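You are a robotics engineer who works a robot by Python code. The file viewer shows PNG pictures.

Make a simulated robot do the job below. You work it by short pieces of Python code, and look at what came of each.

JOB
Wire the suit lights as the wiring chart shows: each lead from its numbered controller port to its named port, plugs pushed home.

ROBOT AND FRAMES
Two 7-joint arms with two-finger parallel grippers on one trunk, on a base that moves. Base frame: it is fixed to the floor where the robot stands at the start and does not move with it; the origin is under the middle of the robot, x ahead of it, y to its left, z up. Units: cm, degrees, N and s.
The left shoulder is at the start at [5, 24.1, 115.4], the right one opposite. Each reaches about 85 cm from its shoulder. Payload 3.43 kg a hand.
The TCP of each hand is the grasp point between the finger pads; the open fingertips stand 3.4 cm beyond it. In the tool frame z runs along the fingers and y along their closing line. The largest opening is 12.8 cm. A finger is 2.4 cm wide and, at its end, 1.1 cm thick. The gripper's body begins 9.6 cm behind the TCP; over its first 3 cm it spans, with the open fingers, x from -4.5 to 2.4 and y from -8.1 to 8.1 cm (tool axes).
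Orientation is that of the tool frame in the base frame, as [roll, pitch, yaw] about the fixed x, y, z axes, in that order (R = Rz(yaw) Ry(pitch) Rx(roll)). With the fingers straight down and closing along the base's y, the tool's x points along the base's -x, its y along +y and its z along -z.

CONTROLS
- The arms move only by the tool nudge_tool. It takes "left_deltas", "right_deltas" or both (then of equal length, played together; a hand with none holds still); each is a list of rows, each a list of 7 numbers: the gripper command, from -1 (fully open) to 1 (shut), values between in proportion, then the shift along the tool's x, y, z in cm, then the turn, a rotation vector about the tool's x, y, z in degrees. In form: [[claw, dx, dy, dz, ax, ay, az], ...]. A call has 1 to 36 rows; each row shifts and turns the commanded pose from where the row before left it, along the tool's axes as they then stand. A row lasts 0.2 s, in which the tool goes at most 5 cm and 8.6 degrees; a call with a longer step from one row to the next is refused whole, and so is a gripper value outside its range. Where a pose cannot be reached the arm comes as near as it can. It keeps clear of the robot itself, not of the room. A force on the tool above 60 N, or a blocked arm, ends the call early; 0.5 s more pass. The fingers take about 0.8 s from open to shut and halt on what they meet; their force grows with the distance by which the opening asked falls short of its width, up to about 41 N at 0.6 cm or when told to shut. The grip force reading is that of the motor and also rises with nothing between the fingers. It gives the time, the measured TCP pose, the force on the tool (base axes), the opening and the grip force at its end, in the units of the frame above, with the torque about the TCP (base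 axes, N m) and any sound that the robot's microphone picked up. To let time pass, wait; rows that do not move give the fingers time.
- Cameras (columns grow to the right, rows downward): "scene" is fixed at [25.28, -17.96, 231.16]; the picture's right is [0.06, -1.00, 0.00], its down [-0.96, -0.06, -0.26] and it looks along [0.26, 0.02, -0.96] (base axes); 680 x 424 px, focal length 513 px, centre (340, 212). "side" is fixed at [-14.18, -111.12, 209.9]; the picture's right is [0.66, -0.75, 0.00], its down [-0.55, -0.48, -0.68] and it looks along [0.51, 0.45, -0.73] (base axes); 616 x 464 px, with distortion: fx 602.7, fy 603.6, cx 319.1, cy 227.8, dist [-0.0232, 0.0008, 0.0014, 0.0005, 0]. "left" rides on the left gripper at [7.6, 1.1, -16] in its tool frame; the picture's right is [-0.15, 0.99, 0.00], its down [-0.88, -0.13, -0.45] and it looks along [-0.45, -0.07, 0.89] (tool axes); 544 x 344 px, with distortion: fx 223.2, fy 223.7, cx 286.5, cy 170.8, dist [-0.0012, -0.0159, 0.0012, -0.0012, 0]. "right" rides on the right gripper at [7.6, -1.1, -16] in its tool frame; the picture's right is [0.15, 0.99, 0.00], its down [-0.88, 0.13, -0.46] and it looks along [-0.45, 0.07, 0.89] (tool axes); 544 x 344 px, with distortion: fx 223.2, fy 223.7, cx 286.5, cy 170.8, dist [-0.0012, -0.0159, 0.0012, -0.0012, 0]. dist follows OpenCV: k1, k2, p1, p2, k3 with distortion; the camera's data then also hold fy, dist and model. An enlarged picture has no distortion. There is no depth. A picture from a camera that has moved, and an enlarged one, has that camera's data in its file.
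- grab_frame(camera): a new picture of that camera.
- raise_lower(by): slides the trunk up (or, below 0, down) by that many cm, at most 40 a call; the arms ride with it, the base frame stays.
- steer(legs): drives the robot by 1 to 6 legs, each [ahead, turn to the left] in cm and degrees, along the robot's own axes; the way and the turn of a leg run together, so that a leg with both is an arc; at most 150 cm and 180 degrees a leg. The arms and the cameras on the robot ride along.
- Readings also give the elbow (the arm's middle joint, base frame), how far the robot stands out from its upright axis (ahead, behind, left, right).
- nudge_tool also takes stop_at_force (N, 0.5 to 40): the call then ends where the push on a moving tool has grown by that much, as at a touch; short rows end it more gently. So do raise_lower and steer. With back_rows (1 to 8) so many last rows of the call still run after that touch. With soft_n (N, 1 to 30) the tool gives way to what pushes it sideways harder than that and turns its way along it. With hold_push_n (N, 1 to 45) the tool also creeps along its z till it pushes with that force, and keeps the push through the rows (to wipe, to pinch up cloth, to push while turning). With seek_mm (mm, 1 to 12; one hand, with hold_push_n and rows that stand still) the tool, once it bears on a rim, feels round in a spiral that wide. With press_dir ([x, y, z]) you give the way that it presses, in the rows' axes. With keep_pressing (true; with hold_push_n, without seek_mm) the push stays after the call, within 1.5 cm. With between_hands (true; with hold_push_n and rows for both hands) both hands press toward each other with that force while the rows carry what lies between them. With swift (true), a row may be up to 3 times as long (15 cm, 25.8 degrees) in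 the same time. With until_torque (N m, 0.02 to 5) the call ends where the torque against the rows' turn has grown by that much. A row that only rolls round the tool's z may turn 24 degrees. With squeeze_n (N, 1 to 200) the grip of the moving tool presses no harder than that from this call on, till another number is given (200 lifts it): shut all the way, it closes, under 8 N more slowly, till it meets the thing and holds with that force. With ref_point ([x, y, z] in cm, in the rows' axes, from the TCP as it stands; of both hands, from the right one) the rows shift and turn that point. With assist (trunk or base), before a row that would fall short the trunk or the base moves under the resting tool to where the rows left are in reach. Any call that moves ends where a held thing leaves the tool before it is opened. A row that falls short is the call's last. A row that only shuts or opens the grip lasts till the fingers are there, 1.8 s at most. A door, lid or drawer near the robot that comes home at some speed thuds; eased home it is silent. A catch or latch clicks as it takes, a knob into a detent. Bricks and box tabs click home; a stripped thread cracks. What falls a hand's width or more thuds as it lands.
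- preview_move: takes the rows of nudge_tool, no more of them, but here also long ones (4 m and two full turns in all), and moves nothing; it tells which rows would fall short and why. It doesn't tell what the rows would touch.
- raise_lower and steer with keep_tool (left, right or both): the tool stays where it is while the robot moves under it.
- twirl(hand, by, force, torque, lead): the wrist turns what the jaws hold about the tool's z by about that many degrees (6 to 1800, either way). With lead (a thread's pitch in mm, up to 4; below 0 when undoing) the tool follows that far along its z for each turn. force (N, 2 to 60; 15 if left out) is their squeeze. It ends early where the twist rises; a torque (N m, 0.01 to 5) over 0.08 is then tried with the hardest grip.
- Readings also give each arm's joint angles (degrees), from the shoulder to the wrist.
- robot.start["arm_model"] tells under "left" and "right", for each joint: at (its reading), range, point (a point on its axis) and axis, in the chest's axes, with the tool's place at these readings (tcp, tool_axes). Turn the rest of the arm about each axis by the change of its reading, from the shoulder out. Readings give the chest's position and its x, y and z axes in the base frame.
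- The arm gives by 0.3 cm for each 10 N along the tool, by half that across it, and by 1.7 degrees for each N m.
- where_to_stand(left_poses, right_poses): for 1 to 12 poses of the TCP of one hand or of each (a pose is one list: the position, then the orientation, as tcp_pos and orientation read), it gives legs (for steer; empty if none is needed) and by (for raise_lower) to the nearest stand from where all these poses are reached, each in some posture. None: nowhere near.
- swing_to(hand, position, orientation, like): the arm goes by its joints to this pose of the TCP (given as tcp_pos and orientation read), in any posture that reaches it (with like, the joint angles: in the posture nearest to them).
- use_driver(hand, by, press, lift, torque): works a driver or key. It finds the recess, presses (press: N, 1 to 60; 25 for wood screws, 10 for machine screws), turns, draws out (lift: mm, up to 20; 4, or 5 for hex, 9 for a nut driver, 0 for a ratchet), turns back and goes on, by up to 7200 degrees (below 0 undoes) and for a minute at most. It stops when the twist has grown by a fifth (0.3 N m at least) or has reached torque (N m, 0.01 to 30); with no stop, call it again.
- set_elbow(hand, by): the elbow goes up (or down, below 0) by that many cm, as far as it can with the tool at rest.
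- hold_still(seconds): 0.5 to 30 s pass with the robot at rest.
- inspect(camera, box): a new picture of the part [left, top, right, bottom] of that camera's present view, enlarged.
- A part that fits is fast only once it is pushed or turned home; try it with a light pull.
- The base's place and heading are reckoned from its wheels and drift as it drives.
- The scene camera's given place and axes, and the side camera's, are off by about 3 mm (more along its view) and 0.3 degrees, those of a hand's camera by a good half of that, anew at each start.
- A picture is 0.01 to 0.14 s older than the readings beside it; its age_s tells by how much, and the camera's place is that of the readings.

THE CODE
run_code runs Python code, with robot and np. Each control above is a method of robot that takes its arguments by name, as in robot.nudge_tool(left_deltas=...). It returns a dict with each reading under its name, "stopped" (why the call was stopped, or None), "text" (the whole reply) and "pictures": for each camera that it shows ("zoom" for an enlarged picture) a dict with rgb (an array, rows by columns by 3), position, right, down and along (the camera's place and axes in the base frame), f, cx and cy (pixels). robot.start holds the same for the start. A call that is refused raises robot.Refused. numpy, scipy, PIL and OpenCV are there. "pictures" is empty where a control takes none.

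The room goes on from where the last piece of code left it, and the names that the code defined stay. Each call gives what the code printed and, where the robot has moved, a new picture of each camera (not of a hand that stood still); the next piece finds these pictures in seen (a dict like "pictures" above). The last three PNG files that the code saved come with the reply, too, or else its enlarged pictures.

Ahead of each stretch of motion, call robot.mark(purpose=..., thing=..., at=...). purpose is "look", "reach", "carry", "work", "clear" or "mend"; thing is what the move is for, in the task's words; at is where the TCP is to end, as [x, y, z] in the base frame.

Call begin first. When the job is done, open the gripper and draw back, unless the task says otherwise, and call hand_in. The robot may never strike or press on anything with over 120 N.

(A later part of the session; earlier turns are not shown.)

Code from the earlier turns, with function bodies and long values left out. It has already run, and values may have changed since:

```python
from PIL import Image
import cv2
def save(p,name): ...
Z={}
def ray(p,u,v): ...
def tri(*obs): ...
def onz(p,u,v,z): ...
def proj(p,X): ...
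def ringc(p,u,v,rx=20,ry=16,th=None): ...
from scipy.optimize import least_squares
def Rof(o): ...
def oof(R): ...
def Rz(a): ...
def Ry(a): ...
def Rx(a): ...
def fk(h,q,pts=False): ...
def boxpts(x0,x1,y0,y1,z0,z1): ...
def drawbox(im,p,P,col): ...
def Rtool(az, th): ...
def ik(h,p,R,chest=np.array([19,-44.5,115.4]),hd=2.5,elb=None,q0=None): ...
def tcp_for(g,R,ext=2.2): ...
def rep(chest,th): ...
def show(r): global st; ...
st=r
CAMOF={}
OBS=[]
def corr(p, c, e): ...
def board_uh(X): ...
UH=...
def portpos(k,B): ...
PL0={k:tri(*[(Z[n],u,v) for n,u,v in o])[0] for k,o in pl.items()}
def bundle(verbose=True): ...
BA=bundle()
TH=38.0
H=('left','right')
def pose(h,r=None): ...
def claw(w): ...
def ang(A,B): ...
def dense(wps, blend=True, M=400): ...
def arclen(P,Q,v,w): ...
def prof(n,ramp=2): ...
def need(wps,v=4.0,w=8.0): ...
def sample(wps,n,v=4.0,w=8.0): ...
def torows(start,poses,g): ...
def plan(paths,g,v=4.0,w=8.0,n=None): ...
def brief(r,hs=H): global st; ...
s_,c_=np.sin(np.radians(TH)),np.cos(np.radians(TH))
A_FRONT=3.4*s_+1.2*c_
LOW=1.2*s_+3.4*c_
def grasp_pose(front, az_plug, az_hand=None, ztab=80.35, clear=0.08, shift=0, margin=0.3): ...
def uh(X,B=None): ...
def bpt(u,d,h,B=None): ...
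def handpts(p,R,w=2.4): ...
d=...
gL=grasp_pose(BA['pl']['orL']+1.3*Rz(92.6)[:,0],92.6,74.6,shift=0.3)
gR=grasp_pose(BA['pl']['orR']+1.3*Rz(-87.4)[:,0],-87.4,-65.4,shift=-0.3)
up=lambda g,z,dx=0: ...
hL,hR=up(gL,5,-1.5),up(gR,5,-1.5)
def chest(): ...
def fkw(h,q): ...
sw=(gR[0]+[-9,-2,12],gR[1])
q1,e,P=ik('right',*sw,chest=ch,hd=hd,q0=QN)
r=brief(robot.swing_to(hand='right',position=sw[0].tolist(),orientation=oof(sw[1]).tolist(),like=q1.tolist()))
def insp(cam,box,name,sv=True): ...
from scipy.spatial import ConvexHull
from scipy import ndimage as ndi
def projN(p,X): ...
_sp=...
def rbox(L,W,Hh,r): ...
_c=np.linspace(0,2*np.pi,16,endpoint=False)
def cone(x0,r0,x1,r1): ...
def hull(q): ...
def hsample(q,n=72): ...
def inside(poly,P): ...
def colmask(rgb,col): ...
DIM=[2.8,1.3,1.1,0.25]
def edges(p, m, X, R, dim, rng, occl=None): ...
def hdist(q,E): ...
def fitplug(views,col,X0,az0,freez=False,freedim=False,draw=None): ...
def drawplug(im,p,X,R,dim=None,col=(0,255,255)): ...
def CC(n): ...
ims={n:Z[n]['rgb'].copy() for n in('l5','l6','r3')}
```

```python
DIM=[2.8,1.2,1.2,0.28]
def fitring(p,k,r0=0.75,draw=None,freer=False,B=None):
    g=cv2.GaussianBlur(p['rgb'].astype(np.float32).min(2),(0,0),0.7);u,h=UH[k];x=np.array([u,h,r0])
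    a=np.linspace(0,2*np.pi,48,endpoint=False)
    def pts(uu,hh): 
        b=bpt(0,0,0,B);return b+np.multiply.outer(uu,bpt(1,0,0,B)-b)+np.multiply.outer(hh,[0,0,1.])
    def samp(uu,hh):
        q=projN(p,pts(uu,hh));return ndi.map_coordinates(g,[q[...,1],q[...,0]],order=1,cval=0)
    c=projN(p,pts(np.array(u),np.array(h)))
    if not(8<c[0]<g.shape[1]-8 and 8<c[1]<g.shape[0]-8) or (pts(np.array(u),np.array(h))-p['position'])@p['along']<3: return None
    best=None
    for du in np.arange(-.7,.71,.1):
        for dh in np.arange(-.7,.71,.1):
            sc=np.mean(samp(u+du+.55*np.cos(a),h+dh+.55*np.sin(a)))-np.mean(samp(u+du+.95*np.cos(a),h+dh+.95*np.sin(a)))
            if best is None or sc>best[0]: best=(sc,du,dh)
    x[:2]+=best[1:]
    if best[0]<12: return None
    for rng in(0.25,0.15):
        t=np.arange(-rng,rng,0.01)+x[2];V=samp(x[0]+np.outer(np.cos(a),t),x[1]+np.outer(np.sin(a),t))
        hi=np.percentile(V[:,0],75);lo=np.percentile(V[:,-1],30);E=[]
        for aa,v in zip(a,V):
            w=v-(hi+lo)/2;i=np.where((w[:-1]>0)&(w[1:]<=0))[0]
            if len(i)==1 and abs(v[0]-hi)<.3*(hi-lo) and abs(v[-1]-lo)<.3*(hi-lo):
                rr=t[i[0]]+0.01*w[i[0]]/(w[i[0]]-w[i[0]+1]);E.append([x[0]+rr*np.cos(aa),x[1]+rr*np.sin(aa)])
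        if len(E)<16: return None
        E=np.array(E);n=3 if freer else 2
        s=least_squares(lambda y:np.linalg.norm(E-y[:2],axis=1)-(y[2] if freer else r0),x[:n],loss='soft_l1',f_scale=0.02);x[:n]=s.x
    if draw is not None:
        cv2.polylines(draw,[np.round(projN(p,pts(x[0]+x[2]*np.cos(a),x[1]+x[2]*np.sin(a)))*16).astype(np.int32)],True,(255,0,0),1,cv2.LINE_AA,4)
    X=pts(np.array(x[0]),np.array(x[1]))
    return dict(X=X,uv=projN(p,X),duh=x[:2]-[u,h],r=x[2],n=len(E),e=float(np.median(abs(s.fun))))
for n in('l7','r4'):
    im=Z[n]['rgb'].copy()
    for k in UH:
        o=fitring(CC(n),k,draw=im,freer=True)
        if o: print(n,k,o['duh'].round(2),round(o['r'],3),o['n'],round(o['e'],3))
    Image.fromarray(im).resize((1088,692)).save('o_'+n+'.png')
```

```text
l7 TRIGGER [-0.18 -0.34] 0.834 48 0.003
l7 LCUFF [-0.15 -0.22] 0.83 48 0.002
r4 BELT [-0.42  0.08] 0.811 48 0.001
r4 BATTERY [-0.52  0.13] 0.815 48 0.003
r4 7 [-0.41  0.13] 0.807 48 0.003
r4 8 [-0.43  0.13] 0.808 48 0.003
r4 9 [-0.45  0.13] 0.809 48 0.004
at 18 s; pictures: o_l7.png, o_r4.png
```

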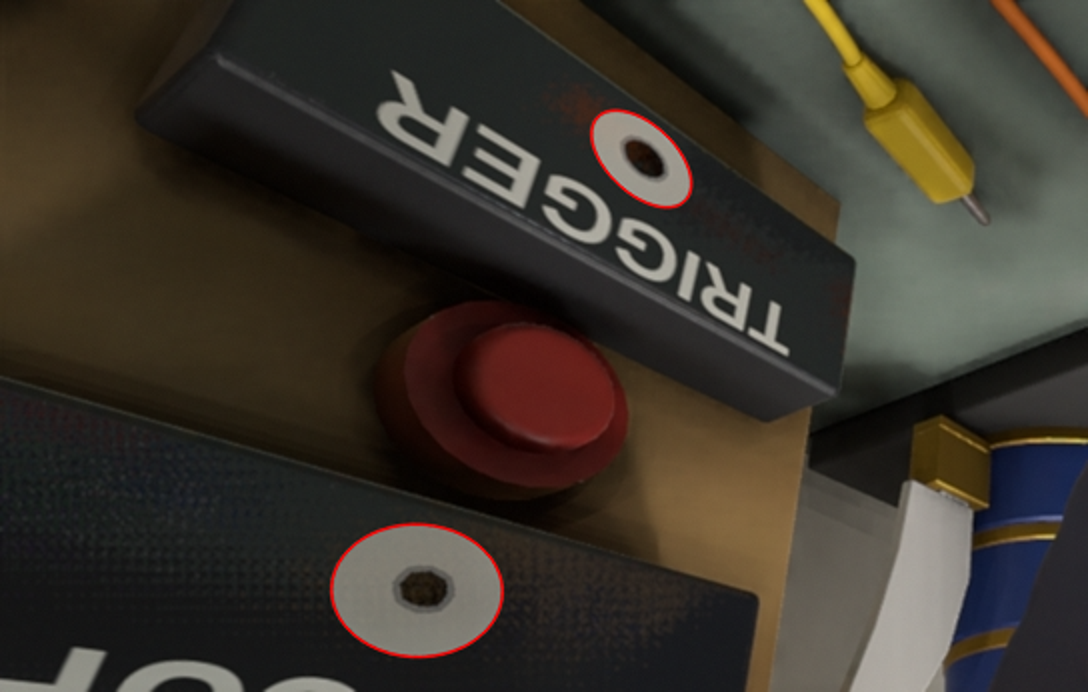

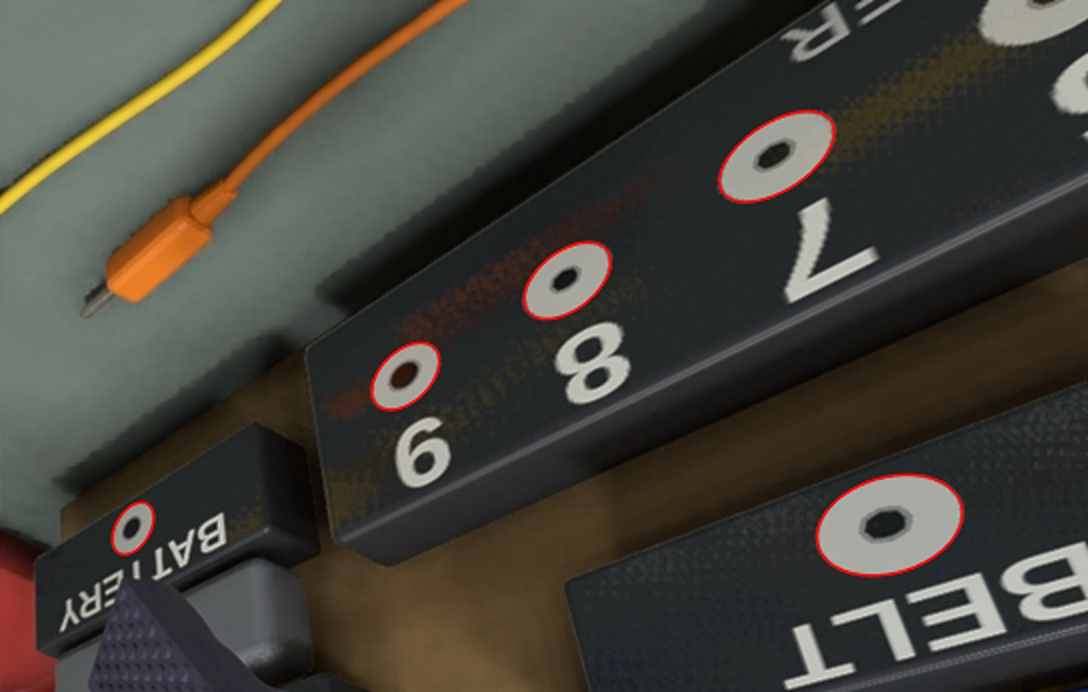

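```python
def addrings(n,keys=None,verbose=False):
    out=[]
    for k in keys or UH:
        o=fitring(CC(n),k,freer=True)
        if o and o['n']>=30 and o['e']<0.02 and abs(o['r']-0.81)<0.06:
            OBS.append((k,n,*o['uv'],0.4+0.012*Z[n]['f']/np.linalg.norm(o['X']-Z[n]['position'])));out.append((k,o['duh'].round(2).tolist(),round(o['r'],3)))
    if verbose: print(n,out)
    return out
AZ={}
def addplug(k,n,az,draw=None):
    col=k[:-1];p=CC(n);x,e,m=fitplug([p],col,BA['pl'][k],az,draw=None if draw is None else [draw])
    OBS.append((k,n,*projN(p,x[:3]),0.5+0.02*p['f']/np.linalg.norm(x[:3]-p['position'])));AZ[k]=x[3]
    print(k,n,x[:4].round(2),round(e,2),m,'delta',(x[:2]-BA['pl'][k][:2]).round(2))
addrings('l7',verbose=True);addrings('r4',verbose=True)
for k,n,az in(('orL','l6',92),('yelL','l5',83),('pinkL','l5',92),('orR','r3',-87),('yelR','r3',-96),('pinkR','r3',-87),('whR','r5',-87),('redR','r5',-87),('blR','r5',-87),('grR','r5',-87)):
    addplug(k,n,az)
BA=bundle();print(BA['g'].round(2))
for k in('orL','orR','yelL','yelR'): print(k,BA['pl'][k].round(2),uh(BA['pl'][k]).round(2))
```

```text
l7 [('TRIGGER', [-0.18, -0.34], np.float64(0.834)), ('LCUFF', [-0.15, -0.22], np.float64(0.83))]
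r4 [('BELT', [-0.42, 0.08], np.float64(0.811)), ('BATTERY', [-0.52, 0.13], np.float64(0.815)), ('7', [-0.41, 0.13], np.float64(0.807)), ('8', [-0.43, 0.13], np.float64(0.808)), ('9', [-0.45, 0.13], np.float64(0.809))]
orL l6 [ 72.46 -13.22  80.89  92.45] 0.33 60 delta [-0.31 -0.17]
yelL l5 [ 76.33 -18.65  80.89  84.03] 0.15 61 delta [-0.38 -0.05]
pinkL l5 [ 65.36 -14.06  80.89  92.77] 0.25 60 delta [-0.26 -0.26]
orR r3 [ 75.85 -62.62  80.89 -86.52] 0.18 62 delta [0.07 0.39]
yelR r3 [ 71.41 -67.99  80.89 -96.13] 0.15 61 delta [0.09 0.44]
pinkR r3 [ 67.53 -63.69  80.89 -87.68] 0.17 61 delta [0.1  0.43]
whR r5 [ 59.5  -74.52  80.89 -87.1 ] 0.62 48 delta [0.07 0.46]
redR r5 [ 55.85 -74.41  80.89 -86.33] 0.33 59 delta [0.11 0.42]
blR r5 [ 52.4  -70.67  80.89 -85.52] 0.29 59 delta [0.15 0.42]
grR r5 [ 48.29 -72.83  80.89 -86.07] 0.32 59 delta [0.13 0.43]
rms 0.39 B [ 79.17 -45.5   85.16   2.93] sd [0.06 0.06 0.09 0.08 0.09] zp 80.77 odo [-2.34 -0.72  0.02]
scene [ 0.11 -0.01  0.63 -0.1  -0.08 -0.26]
side [-0.15  0.01 -0.13 -0.05  0.07 -0.02]
left [ 0.07  0.15 -0.11 -0.05  0.15 -0.14]
right [-0.25 -0.08  0.36  0.04  0.12 -0.24]
worst [('pinkL', 'l4', [-1.4, -0.5]), ('orL', 'l4', [-1.3, 0.3]), ('pinkL', 'l5', [0.3, 1.3]), ('1', 's1', [0.8, 0.2])]
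[[ 0.02 -0.02  0.01  0.05  0.05 -0.05]
 [ 0.    0.   -0.   -0.    0.02 -0.02]
 [-0.02  0.02 -0.02 -0.05 -0.03  0.03]
 [-0.01 -0.    0.01  0.01 -0.01 -0.01]]
orL [ 72.6  -12.94  80.77] [-32.84   4.89  -4.39]
orR [ 75.84 -62.88  80.77] [17.19  4.22 -4.39]
yelL [ 76.54 -18.43  80.77] [-27.16   1.24  -4.39]
yelR [ 71.42 -68.31  80.77] [22.38  8.91 -4.39]
at 18 s; pictures: none, as the robot has not moved
```

```python
insp('left',[240,115,340,180],'l8',False);insp('right',[180,100,400,240],'r6',False)
def fingers(im,p,h,w=None,r=None):
    t,R=pose(h,r);w=(r or st)[h+'_grip_width'] if w is None else w
    for s in(1,-1): drawbox(im,p,boxpts(-1.2,1.2,s*w/2,s*(w/2+1.1),0,3.4)@R.T+t,(0,255,0))
for n,h in(('l8','left'),('r6','right')):
    im=cv2.resize(np.clip(Z[n]['rgb']*1.6,0,255).astype(np.uint8),None,fx=2,fy=2,interpolation=cv2.INTER_CUBIC);p=dict(CC(n));p['f']*=2;p['cx']=p['cx']*2+.5;p['cy']=p['cy']*2+.5
    fingers(im,p,h);Image.fromarray(im).save('o_'+n+'.png')
```

```text
at 18 s; pictures: o_l8.png, o_r6.png
```

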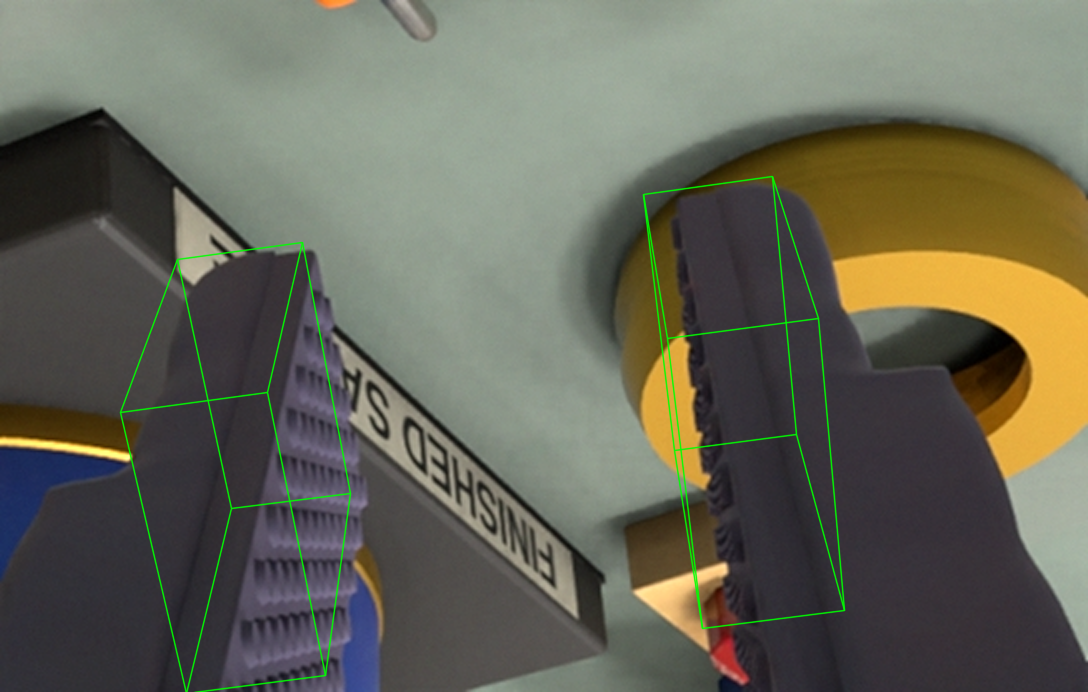

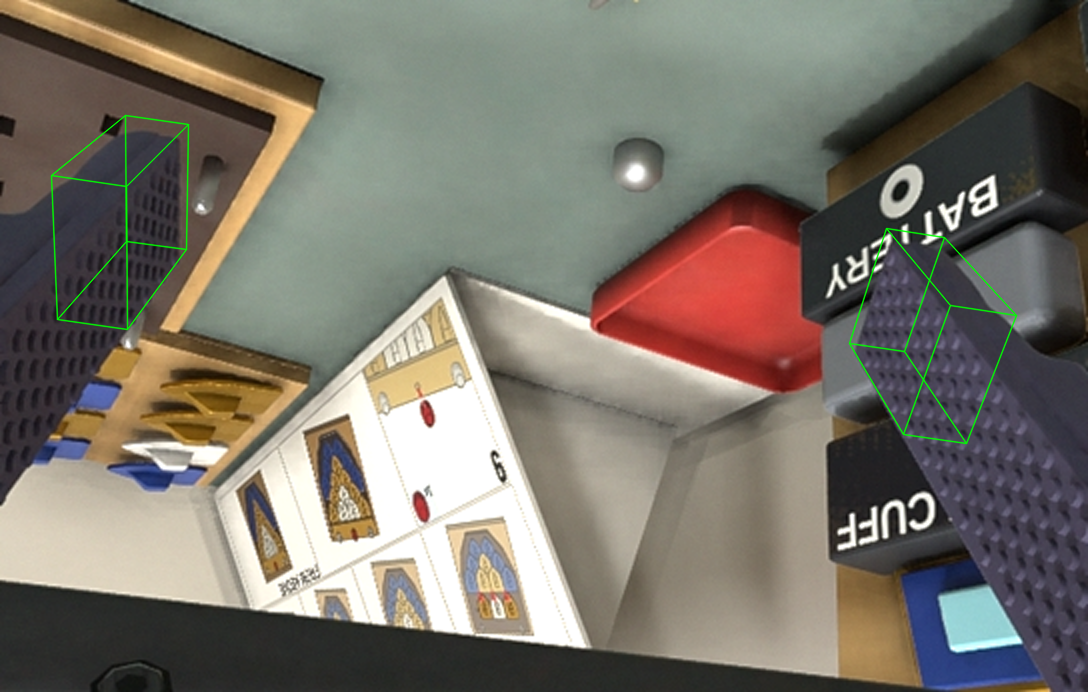

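```python
FIX={}
def addfix(name,n,h,tp,u,v,sig):
    t,R=pose(h);FIX[name]=R@np.array(tp)+t;OBS.append((name,n,u,v,sig))
w=st['left_grip_width']/2+0.1
addfix('fl1','l8','left',[1.15,-w,3.35],(314-.5)/2,(251-.5)/2,2.5);addfix('fl2','l8','left',[1.15,w,3.35],(681-.5)/2,(198-.5)/2,2.5)
w=st['right_grip_width']/2+0.1
addfix('fr1','r6','right',[1.15,-w,3.35],(180-.5)/2,(134-.5)/2,1.5);addfix('fr2','r6','right',[1.15,w,3.35],(887-.5)/2,(232-.5)/2,1.5)
EXTRA=[]
def bundle(verbose=True,gs=(.04,.08)):
    groups={}
    for k,n,u,v,s in OBS:
        if CAMOF[n] in H: groups.setdefault(tuple(np.round(Z[n]['position'],2)),len(groups))
    G=len(groups);names=[k for k in PL0]
    def unpack(x):
        d={'B':x[:4],'zp':x[4],'odo':x[5:8],'scene':x[8:14],'side':x[14:20],'left':x[20:26],'right':x[26:32]}
        d['pl']={k:np.array([x[32+2*i],x[33+2*i],x[4]]) for i,k in enumerate(names)}
        d['g']=x[32+2*len(names):].reshape(-1,6);return d
    def cam(n,d,nog=False):
        c=CAMOF[n];e=d[c].copy();key=tuple(np.round(Z[n]['position'],2))
        if c in H and not nog and key in groups: e=e+d['g'][groups[key]]
        q=corr(Z[n],c,e)
        if c not in H:
            Q=Rz(d['odo'][2]);o=np.array([15,-45,0.])
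            q['position']=Q@(q['position']-o)+o+np.array([*d['odo'][:2],0])
            for a in('right','down','along'): q[a]=Q@q[a]
        return q
    byn={}
    for o in OBS: byn.setdefault((o[1],o[0] in FIX),[]).append(o)
    order=[o for v in byn.values() for o in v]
    def f(x):
        d=unpack(x);r=[]
        for (n,fx),v in byn.items():
            X=np.array([FIX[o[0]] if fx else portpos(o[0],d['B']) if o[0] in UH else d['pl'][o[0]] for o in v])
            A=np.array([o[2:] for o in v],float);r.append(((projN(cam(n,d,fx),X)-A[:,:2])/A[:,2:]).ravel())
        for c in('scene','side'): r.append(d[c]/[.3,.3,.5,.3,.3,.3])
        for c in H: r.append(d[c]/[.17,.17,.25,.17,.17,.17])
        r.append(d['odo']/2);r.append((d['g']/([gs[0]]*3+[gs[1]]*3)).ravel())
        for e in EXTRA: r.append(np.atleast_1d(e(d)))
        return np.concatenate(r)
    x0=np.r_[79.2,-45.5,85.2,2.7,80.8,-2.3,-.6,np.zeros(25),np.concatenate([PL0[k][:2]+[-2.3,-.6] for k in names]),np.zeros(6*G)]
    s=least_squares(f,x0,method='lm');d=unpack(s.x);sd=np.sqrt(np.diag(np.linalg.inv(s.jac.T@s.jac)))
    d['cam']=lambda n:cam(n,d)
    if verbose:
        print('rms',np.sqrt((s.fun**2).mean()).round(2),'B',d['B'].round(2),'sd',sd[:5].round(2),'zp',round(d['zp'],2),'odo',d['odo'].round(2))
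        for c in H: print(c,d[c].round(2))
        rr=s.fun[:2*len(OBS)].reshape(-1,2)
        print('worst',[(order[i][0],order[i][1],rr[i].round(1).tolist()) for i in np.argsort(-np.abs(rr).max(1))[:4]])
    return d
BA=bundle();print(BA['g'].round(2))
for k,n in(('orL','l6'),('orR','r3')):
    x,e,m=fitplug([CC(n)],'or',BA['pl'][k],AZ[k]);print(k,BA['pl'][k].round(2),x[:4].round(2),uh(BA['pl'][k]).round(2))
```

```text
rms 0.42 B [ 79.24 -45.56  85.12   2.81] sd [0.05 0.04 0.05 0.07 0.06] zp 80.73 odo [-2.28 -0.65 -0.1 ]
left [-0.09  0.14 -0.06 -0.09  0.12 -0.03]
right [-0.19 -0.13  0.38  0.02  0.06 -0.13]
worst [('orL', 'l4', [-1.6, 0.4]), ('pinkL', 'l4', [-1.5, -0.3]), ('fr1', 'r6', [-0.4, -1.4]), ('pinkL', 'l5', [0.4, 1.1])]
[[ 0.07 -0.02  0.03  0.03  0.15 -0.05]
 [ 0.    0.   -0.   -0.02  0.02 -0.03]
 [-0.01  0.03 -0.03 -0.05 -0.03  0.06]
 [-0.03  0.01  0.03 -0.01 -0.04 -0.03]]
orL [ 72.76 -12.97  80.73] [ 72.72 -13.01  80.73  92.69] [-32.87   4.88  -4.39]
orR [ 75.88 -62.94  80.73] [ 75.9  -62.88  80.73 -86.38] [17.2   4.21 -4.39]
at 18 s; pictures: none, as the robot has not moved
```

```python
ZT=BA['zp']-0.6
def front(k,X=None,az=None):
    az=AZ[k] if az is None else az;X=BA['pl'][k] if X is None else X
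    return X+1.4*Rz(az)[:,0],az
gL=grasp_pose(*front('orL'),75.0,ztab=ZT,clear=0.05,shift=0.3);gR=grasp_pose(*front('orR'),-65.0,ztab=ZT,clear=0.05,shift=-0.3)
for g in(gL,gR): print(g[0].round(2),oof(g[1]).round(1),'min d',uh(handpts(*g,3.2))[:,1].min().round(2))
robot.mark(purpose='reach',thing='orange lead, both plugs',at=gR[0].tolist())
rows=plan({'left':[up(gL,3),up(gL,0.8)],'right':[up(gR,6,-2),up(gR,3),up(gR,0.8)]},claw(3.2),v=2.2)
print(len(rows['left_deltas']),robot.preview_move(**rows)['text'])
r=brief(robot.nudge_tool(**rows))
def look(h,name,X=None,half=45,sv=True):
    p=robot.grab_frame(camera=h)['pictures'][h]
    if X is None:
        t,R=pose(h);X=t+R@[0,0,3.2]
    c=proj(p,X);a=half;b=half*344/544
    c=np.clip(c,[a,b],[544-a,344-b])
    return insp(h,[c[0]-a,c[1]-b,c[0]+a,c[1]+b],name,sv)
look('left','l9');look('right','r7')
```

```text
[ 72.15 -14.78  83.59] [ 180.   38. -105.] min d 0.91
[ 75.01 -61.25  83.59] [180.  38. 115.] min d 0.78
9 every row is in reach
t 19.9 stopped: None
  left [72.23, -14.91, 84.27] [-180.0, 38.0, -105.1] F [-0.3, 0.1, 0.0] w 3.23 0.1 q [97, 20, -126, 74, -105, 83, -48]
  right [74.89, -61.1, 84.43] [179.8, 38.0, 114.9] F [0.5, 0.5, 0.0] w 3.19 0.0 q [94, 3, -124, 62, -102, 84, -51]
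  > left joints allow a turn about the tool's z of: [120.0, -230.0]
  > right joints allow a turn about the tool's z of: [230.0, -120.0]
at 20 s; pictures: scene, right, left, side, l9.png, r7.png
```

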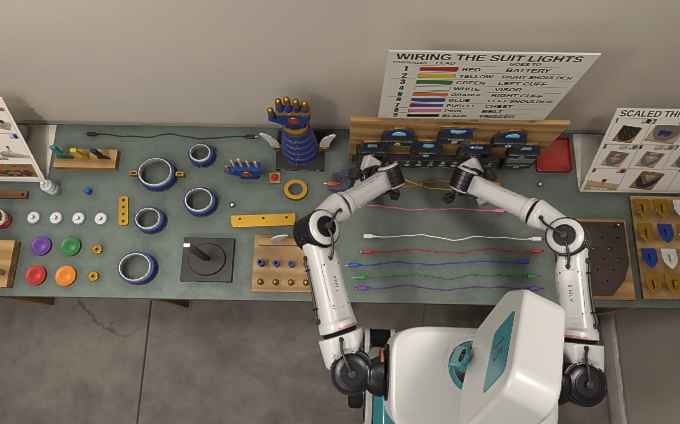

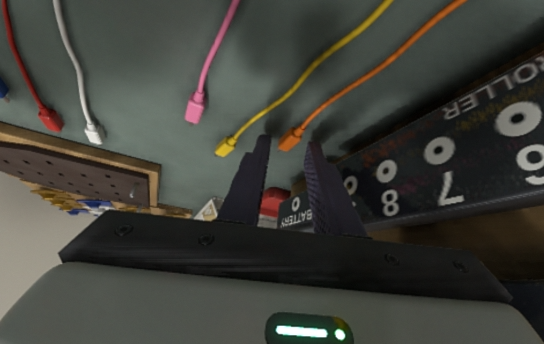

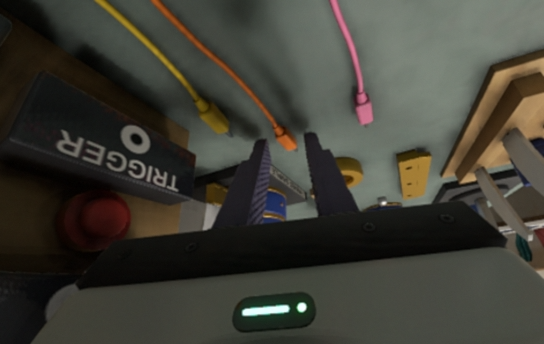

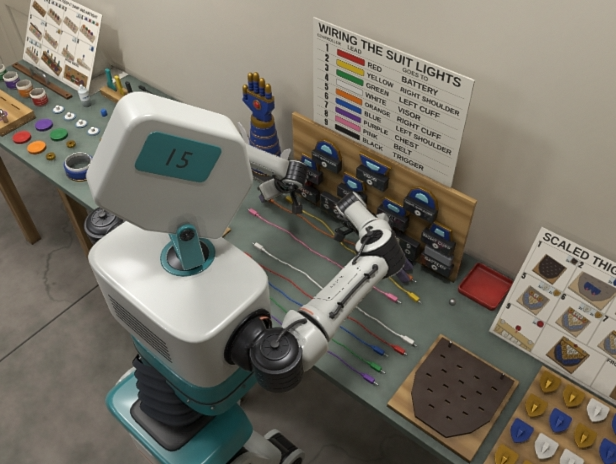

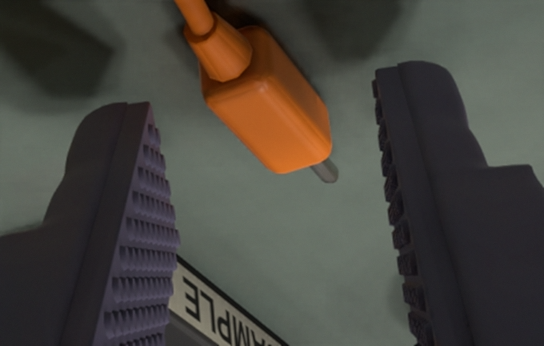

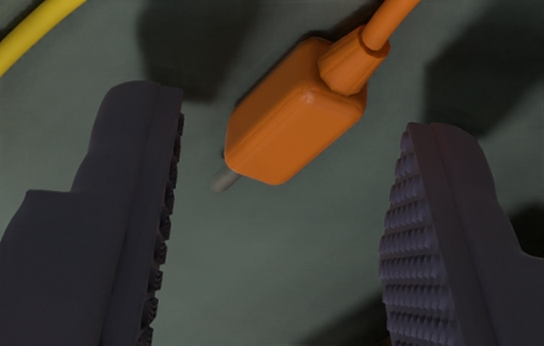

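```python
xl,e,m=fitplug([CC('l9')],'or',BA['pl']['orL'],AZ['orL']);print(xl[:4].round(2),e,m)
xr,e,m=fitplug([CC('r7')],'or',BA['pl']['orR'],AZ['orR']);print(xr[:4].round(2),e,m)
addplug('orL','l9',AZ['orL']);addplug('orR','r7',AZ['orR'])
insp('right',[335,85,544,220],'r8',False);addrings('r8',verbose=True);insp('left',[85,105,185,170],'l10',False);addrings('l10',verbose=True)
BA=bundle();ZT=BA['zp']-0.6
gL=grasp_pose(*front('orL'),75.0,ztab=ZT,clear=0.03,shift=0.2);gR=grasp_pose(*front('orR'),-65.0,ztab=ZT,clear=0.03,shift=-0.3)
print(gL[0].round(2),gR[0].round(2))
r=brief(robot.nudge_tool(**plan({'left':[gL],'right':[gR]},claw(3.2),n=3),stop_at_force=3))
```

```text
[ 72.75 -13.14  80.73  92.11] 0.342327942817235 58
[ 75.72 -62.8   80.73 -86.11] 0.3191775169745199 59
orL l9 [ 72.75 -13.14  80.73  92.11] 0.34 58 delta [-0.01 -0.17]
orR r7 [ 75.72 -62.8   80.73 -86.11] 0.32 59 delta [-0.16  0.13]
r8 [('6', [0.11, -0.13], np.float64(0.806)), ('7', [0.11, -0.13], np.float64(0.81)), ('8', [0.1, -0.14], np.float64(0.811)), ('9', [0.12, -0.14], np.float64(0.819))]
l10 [('TRIGGER', [0.06, -0.01], np.float64(0.808))]
rms 0.45 B [ 79.24 -45.58  85.09   2.77] sd [0.04 0.04 0.04 0.07 0.05] zp 80.68 odo [-2.3  -0.63 -0.14]
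left [-0.08  0.13 -0.05 -0.1   0.09  0.01]
right [-0.17 -0.12  0.34  0.02  0.02 -0.12]
worst [('orL', 'l4', [-1.8, 0.3]), ('pinkL', 'l4', [-1.5, -0.3]), ('fr1', 'r6', [-0.3, -1.4]), ('pinkL', 'l5', [0.3, 1.1])]
[ 72.26 -14.83  83.53] [ 74.98 -61.27  83.53]
t 21.0 stopped: None
  left [72.21, -14.81, 83.44] [-180.0, 38.0, -105.1] F [-0.6, 0.0, 0.3] w 3.23 0.1 q [96, 20, -127, 74, -105, 82, -48]
  right [75.09, -61.46, 83.61] [179.8, 38.0, 114.9] F [0.6, -0.9, -1.0] w 3.19 0.1 q [93, 3, -124, 62, -102, 84, -51]
  > left joints allow a turn about the tool's z of: [120.0, -240.0]
  > right joints allow a turn about the tool's z of: [230.0, -120.0]
at 21 s; pictures: scene, right, left, side, 053_zoom.png, 054_zoom.png
```

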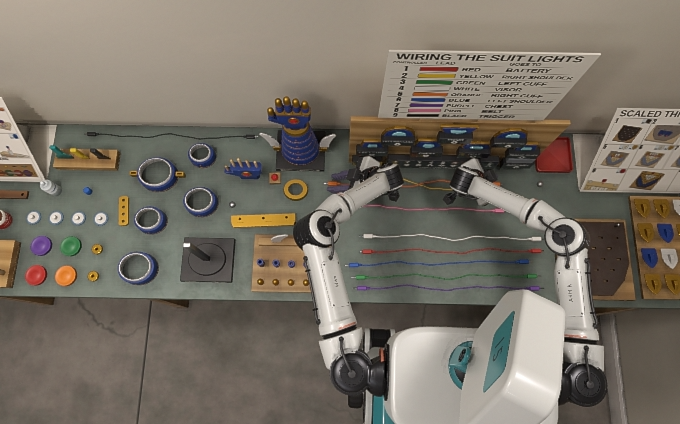

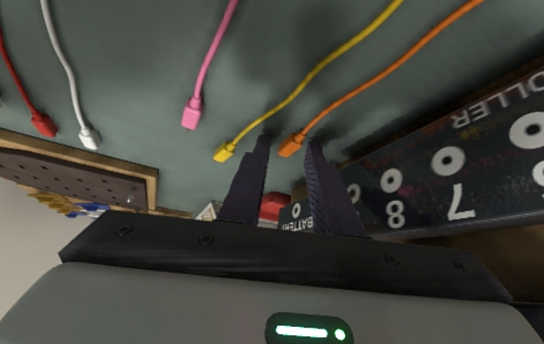

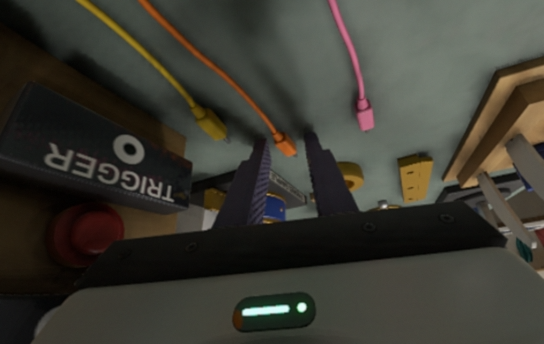

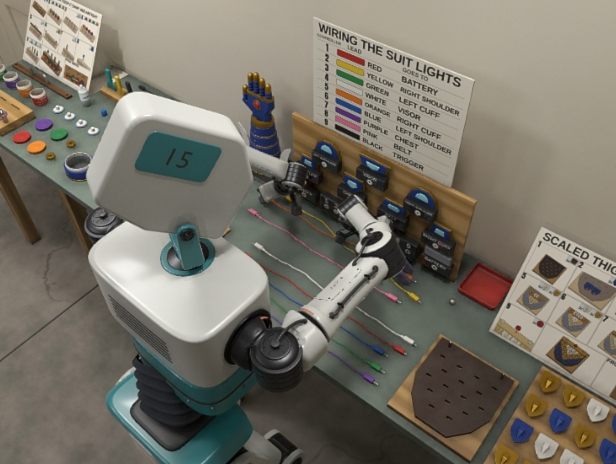

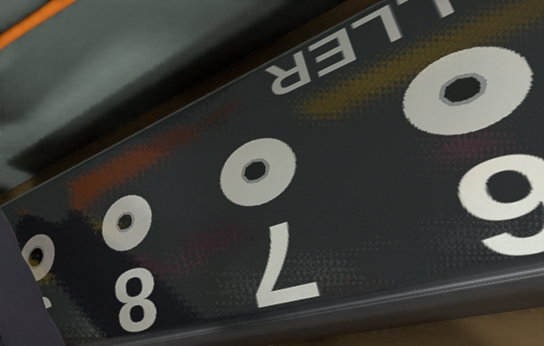

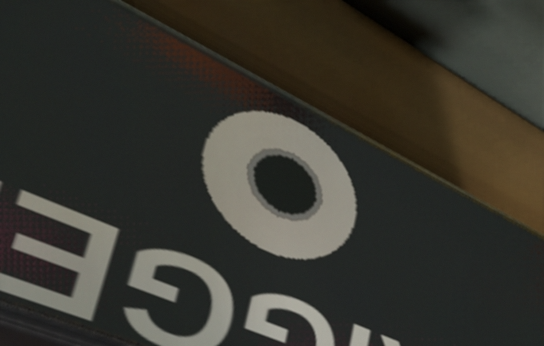

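```python
Z7=[0,0,0,0,0,0]
r=brief(robot.nudge_tool(left_deltas=[[1]+Z7],right_deltas=[[1]+Z7]))
look('left','l11');look('right','r9')
```

```text
t 21.7 stopped: None
  left [72.21, -14.83, 83.46] [-180.0, 38.0, -105.1] F [0.6, -0.6, 0.4] w 1.09 41.0 q [96, 20, -127, 74, -105, 82, -48]
  right [75.06, -61.43, 83.64] [179.7, 38.0, 115.4] F [0.2, 0.7, 1.0] w 1.05 41.2 q [93, 3, -124, 62, -102, 83, -51]
  > left joints allow a turn about the tool's z of: [120.0, -240.0]
  > right joints allow a turn about the tool's z of: [230.0, -120.0]
at 22 s; pictures: scene, right, left, side, l11.png, r9.png
```

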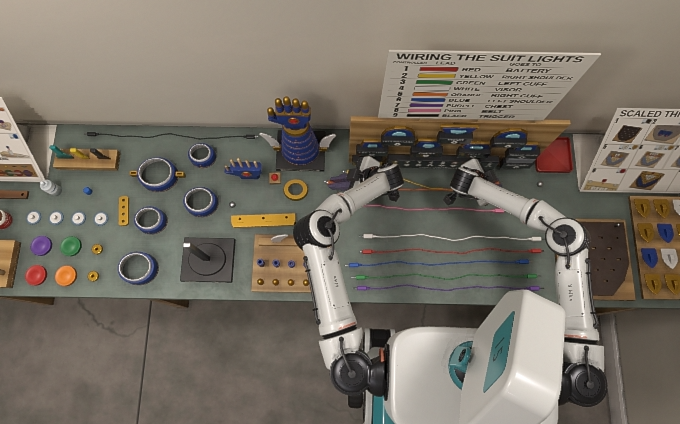

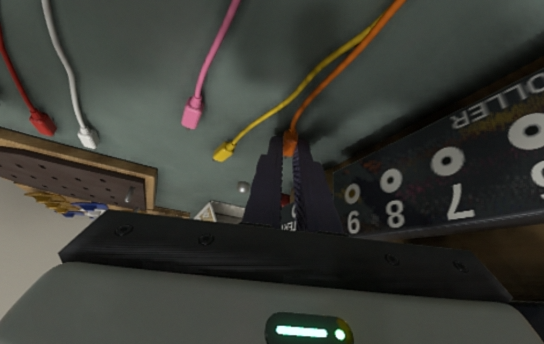

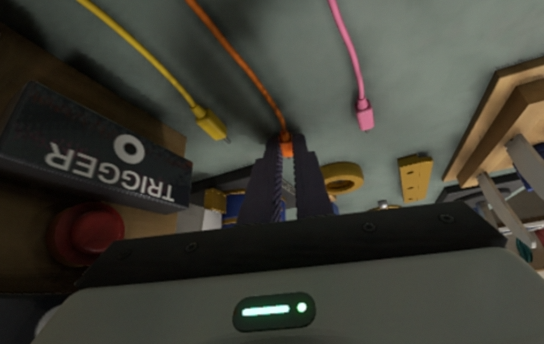

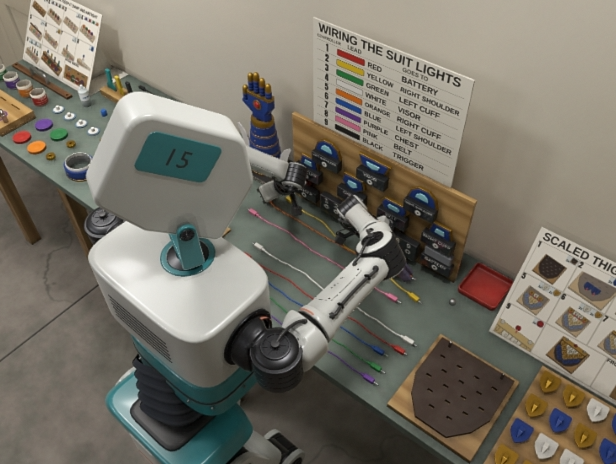

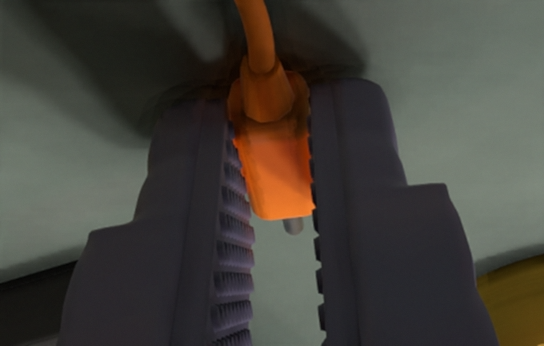

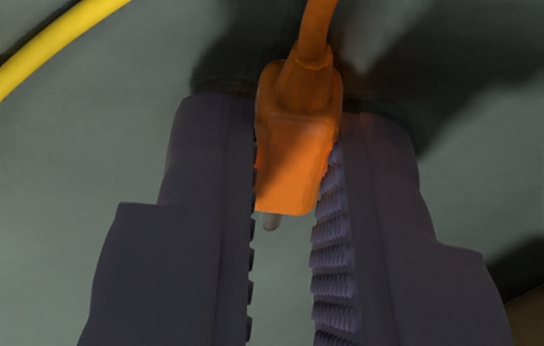

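```python
AX=np.array([-c_,0,s_])   # the plug's axis in the tool frame
UPT=np.array([-s_,0,-c_]) # world up in the tool frame
print(Rtool(0,TH)@AX,Rtool(0,TH)@UPT)
def big(p,k=2,gain=1.0):
    im=cv2.resize(np.clip(p['rgb']*gain,0,255).astype(np.uint8),None,fx=k,fy=k,interpolation=cv2.INTER_CUBIC);q=dict(p);q['f']=p['f']*k;q['cx']=p['cx']*k+(k-1)/2;q['cy']=p['cy']*k+(k-1)/2
    return im,q
HELD={}
def heldfit(h,n,col,sv=True):
    t,R=pose(h);p=CC(n);a=R@AX;az=np.degrees(np.arctan2(a[1],a[0]))
    X0=t+a*(A_FRONT+0.3-1.4);X0[2]=BA['zp']
    x,e,m=fitplug([p],col,X0,az)
    im,q=big(p,2,1.3);drawplug(im,q,x[:3],Rz(x[3]))
    if sv: Image.fromarray(im).save('o_'+n+'.png')
    c=R.T@(x[:3]-t);print(h,'along',round(c@AX,2),'up',round(c@UPT,2),'y',round(c[1],2),'yaw',round(x[3]-az,1),'err',round(e,2),m,'nominal along',round(A_FRONT+0.3-1.4,2))
    return c
HELD['left']=heldfit('left','l11','or');HELD['right']=heldfit('right','r9','or')
```

```text
[ 1.00000000e+00 -2.11066992e-17  1.09445409e-17] [-8.19007283e-18 -1.71900270e-16  1.00000000e+00]
left along 2.03 up -2.78 y 0.05 yaw -1.3 err 3.04 54 nominal along 1.94
right along 1.6 up -2.96 y 0.04 yaw 4.0 err 2.42 49 nominal along 1.94
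at 22 s; pictures: o_l11.png, o_r9.png
```

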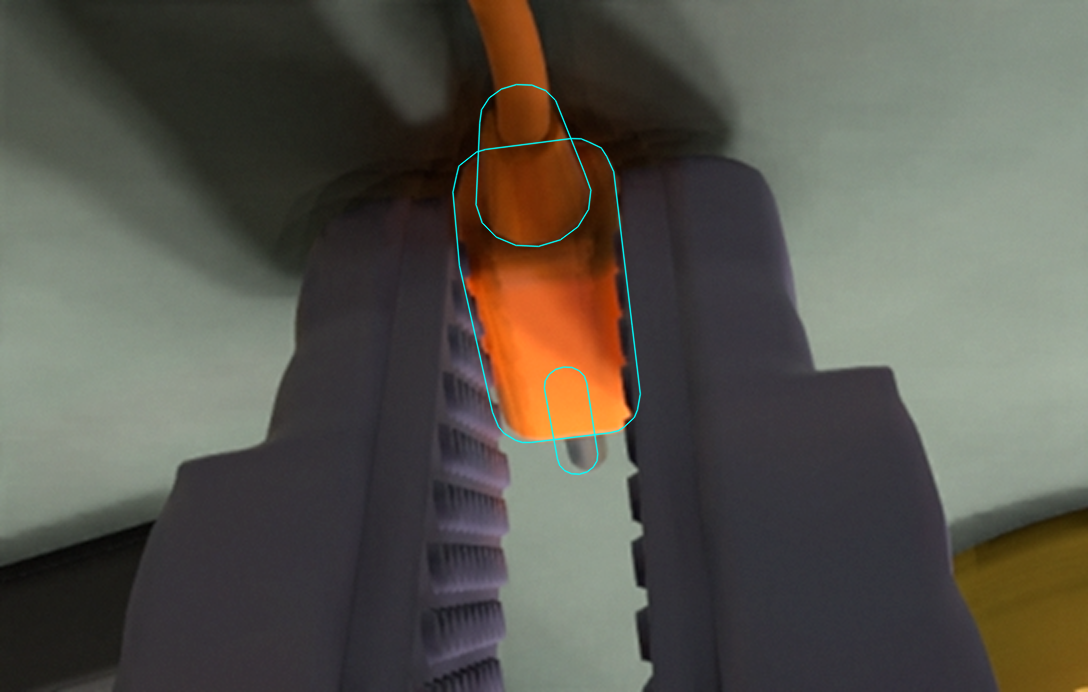

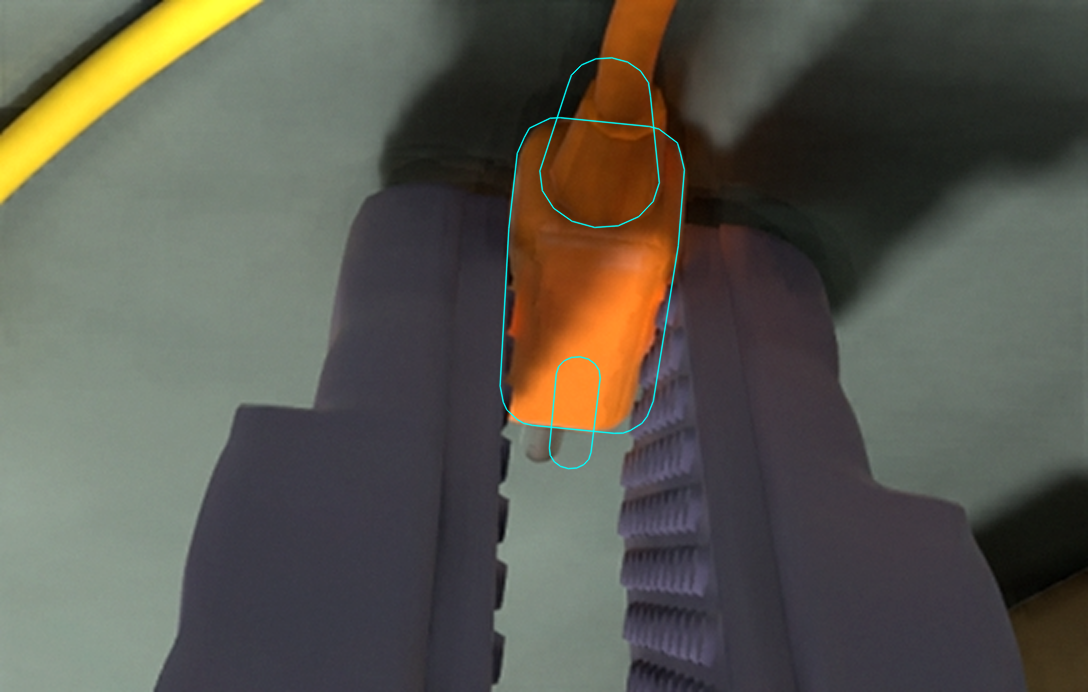

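```python
im,q=big(CC('r7'),2,1.5);x,e,m=fitplug([CC('r7')],'or',BA['pl']['orR'],AZ['orR'])
def drawplug(im,p,X,R,dim=None,col=(0,255,255),pin=(1.25,0.175),sr=0.8):
    dim=DIM if dim is None else dim
    tip=np.r_[cone(dim[0]/2,pin[1],dim[0]/2+pin[0]-pin[1],pin[1]),cone(dim[0]/2+pin[0]-.3*pin[1],.7*pin[1],dim[0]/2+pin[0],.1*pin[1])]
    for V in(rbox(*dim),cone(-dim[0]/2,0.42,-dim[0]/2-sr,0.29),cone(-dim[0]/2-sr,0.29,-dim[0]/2-sr-.001,0.29),tip):
        cv2.polylines(im,[np.round(hull(projN(p,V@R.T+X))*16).astype(np.int32)],True,col,1,cv2.LINE_AA,4)
drawplug(im,q,x[:3],Rz(x[3]));Image.fromarray(im).save('o_a.png')
im,q=big(CC('l9'),2,1.5);x,e,m=fitplug([CC('l9')],'or',BA['pl']['orL'],AZ['orL']);drawplug(im,q,x[:3],Rz(x[3]));Image.fromarray(im).save('o_b.png')
im,q=big(CC('l5'),2,1.5);x,e,m=fitplug([CC('l5')],'yel',BA['pl']['yelL'],AZ['yelL']);drawplug(im,q,x[:3],Rz(x[3]));Image.fromarray(im).save('o_c.png')
```

```text
at 22 s; pictures: o_a.png, o_b.png, o_c.png
```

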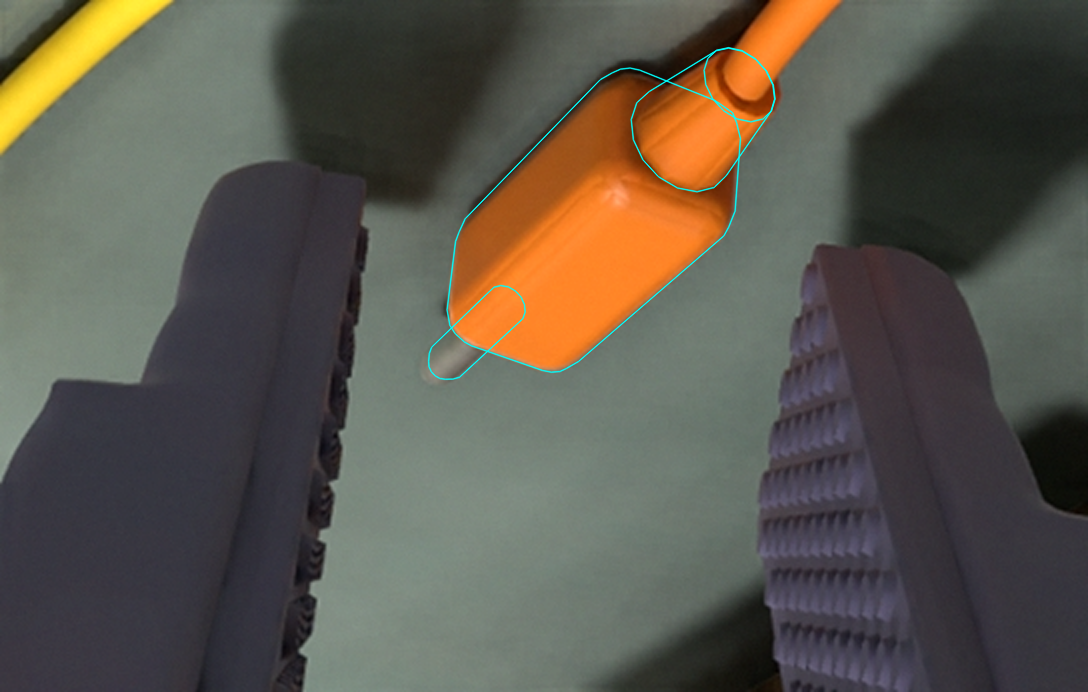

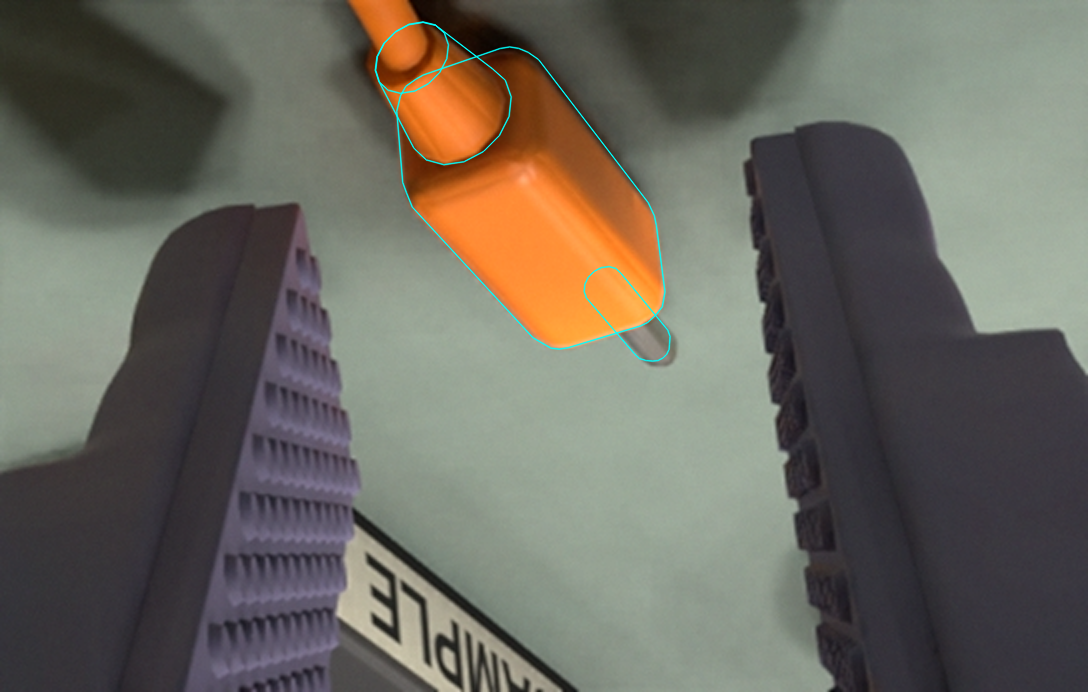

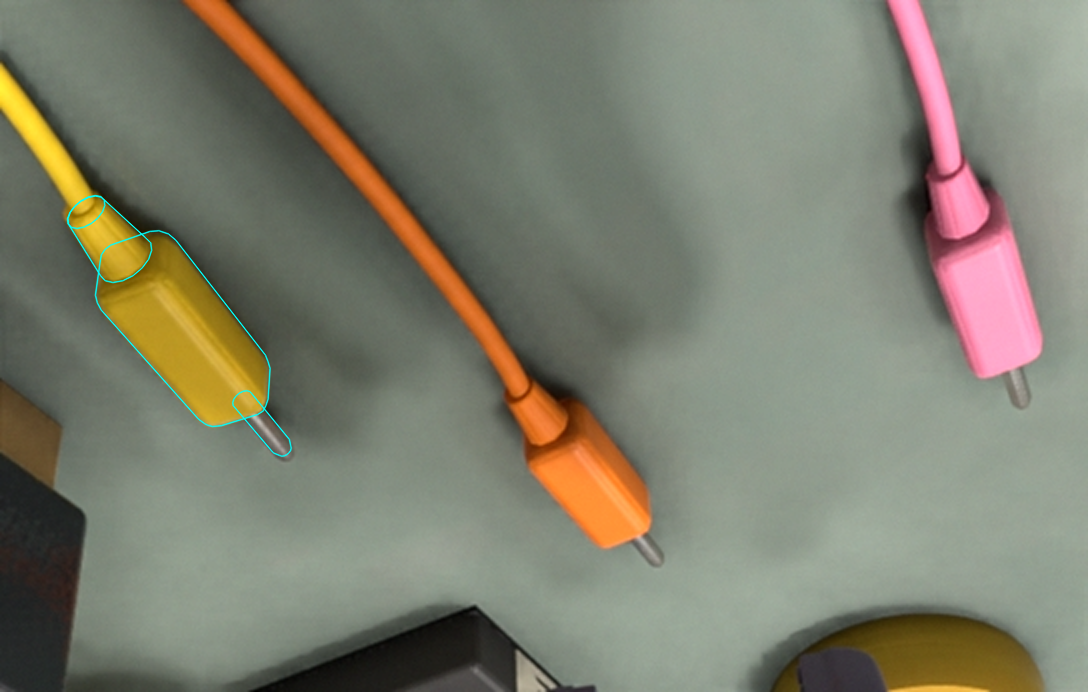

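```python
_dp=drawplug
def drawplug(im,p,X,R,dim=None,col=(0,255,255),pin=(1.4,0.175),sr=0.85): _dp(im,p,X,R,dim,col,pin,sr)
def tl(h,X,r=None):
    t,R=pose(h,r);c=R.T@(X-t);return np.array([c@AX,c[1],c@UPT])
for h,n,pts in(('right','r9',[(540,445),(563,427),(630,103)]),('left','l11',[(586,451),(573,437),(521,120)])):
    im,q=big(CC(n));zp=BA['zp']
    a=tl(h,onz(q,*pts[0],zp));b=tl(h,onz(q,*pts[1],zp+0.6-0.28+0.28*np.cos(np.radians(27))));c=tl(h,onz(q,*pts[2],zp))
    print(h,'tip',a.round(2),'-> centre',round(a[0]-2.625,2),'| edge',b.round(2),'-> centre',round(b[0]-(1.4-.28+.28*np.sin(np.radians(27))),2),'| root',c.round(2),'-> centre',round(c[0]+2.25,2),'yaw',round(np.degrees((a[1]-c[1])/4.9),1))
print('finger front corner',A_FRONT,'low corner',3.4*s_-1.2*c_,-LOW)
# fingertip corners as seen
for h,n,pts in(('right','r9',[(500,192),(690,222)]),('left','l11',[(455,200),(625,168)])):
    im,q=big(CC(n));t,R=pose(h)
    print(h,[projN(q,t+R@[1.2,s*0.65,3.4]).round(0) for s in(-1,1)],pts)
```

```text
right tip [ 4.23 -0.02 -2.96] -> centre 1.6 | edge [ 2.83  0.06 -2.39] -> centre 1.58 | root [-0.71  0.03 -2.96] -> centre 1.54 yaw -0.7
left tip [ 4.61  0.07 -2.78] -> centre 1.99 | edge [ 3.28  0.04 -2.21] -> centre 2.03 | root [-0.33  0.11 -2.78] -> centre 1.92 yaw -0.5
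finger front corner 3.0388619204353047 low corner 1.147636111779172 -3.4180303326536445
right [array([508., 184.]), array([682., 209.])] [(500, 192), (690, 222)]
left [array([438., 176.]), array([609., 152.])] [(455, 200), (625, 168)]
at 22 s; pictures: none, as the robot has not moved
```

```python
def refresh():
    global st
    r=robot.grab_frame(camera='scene');st={**st,**{k:v for k,v in r.items() if k!='pictures'}};return r
r=refresh();print(r['right_tcp_pos'],r['right_orientation'],r['left_tcp_pos'])
robot.mark(purpose='mend',thing='orange lead, right plug',at=(pose('right')[0]-0.5*pose('right')[1]@AX).tolist())
d=-0.5*AX-0.12*UPT;o=claw(2.0)
r=brief(robot.nudge_tool(right_deltas=[[o]+Z7,[o,*(d/2),0,0,0],[o,*(d/2),0,0,0],[o]+Z7,[1]+Z7]))
look('right','r10',sv=False);im,q=big(CC('r10'),2,1.4);Image.fromarray(im).save('o.png')
```

```text
Traceback (most recent call last):
  File "code32", line 5, in <module>
    r=refresh();print(r['right_tcp_pos'],r['right_orientation'],r['left_tcp_pos'])
                      ~^^^^^^^^^^^^^^^^^
KeyError: 'right_tcp_pos'
at 22 s; pictures: none, as the robot has not moved
```

```python
print(robot.grab_frame(camera='right').keys())
robot.mark(purpose='mend',thing='orange lead, right plug',at=(pose('right')[0]-0.5*pose('right')[1]@AX).tolist())
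d=-0.5*AX-0.12*UPT;o=claw(2.0)
r=brief(robot.nudge_tool(right_deltas=[[o]+Z7,[o,*(d/2),0,0,0],[o,*(d/2),0,0,0],[o]+Z7,[1]+Z7]))
look('right','r10',sv=False);im,q=big(CC('r10'),2,1.4);Image.fromarray(im).save('o.png')
print(Z['r10']['position'],r['pictures']['right']['position'] if 'right' in r['pictures'] else None)
```

```text
dict_keys(['stopped', 'text', 'taken', 'pictures'])
t 23.8 stopped: None
  left [72.2, -14.83, 83.46] [-180.0, 38.0, -105.1] F [-0.2, -0.9, 1.2] w 1.07 41.2 q [96, 20, -127, 74, -105, 82, -48]
  right [74.75, -61.1, 83.37] [-179.7, 37.8, 115.7] F [0.1, 0.5, 0.8] w 1.05 40.6 q [93, 2, -124, 62, -102, 84, -51]
  > right joints allow a turn about the tool's z of: [230.0, -120.0]
[ 67.17 -47.28  91.39] None
at 24 s; pictures: scene, right, side, o.png
```

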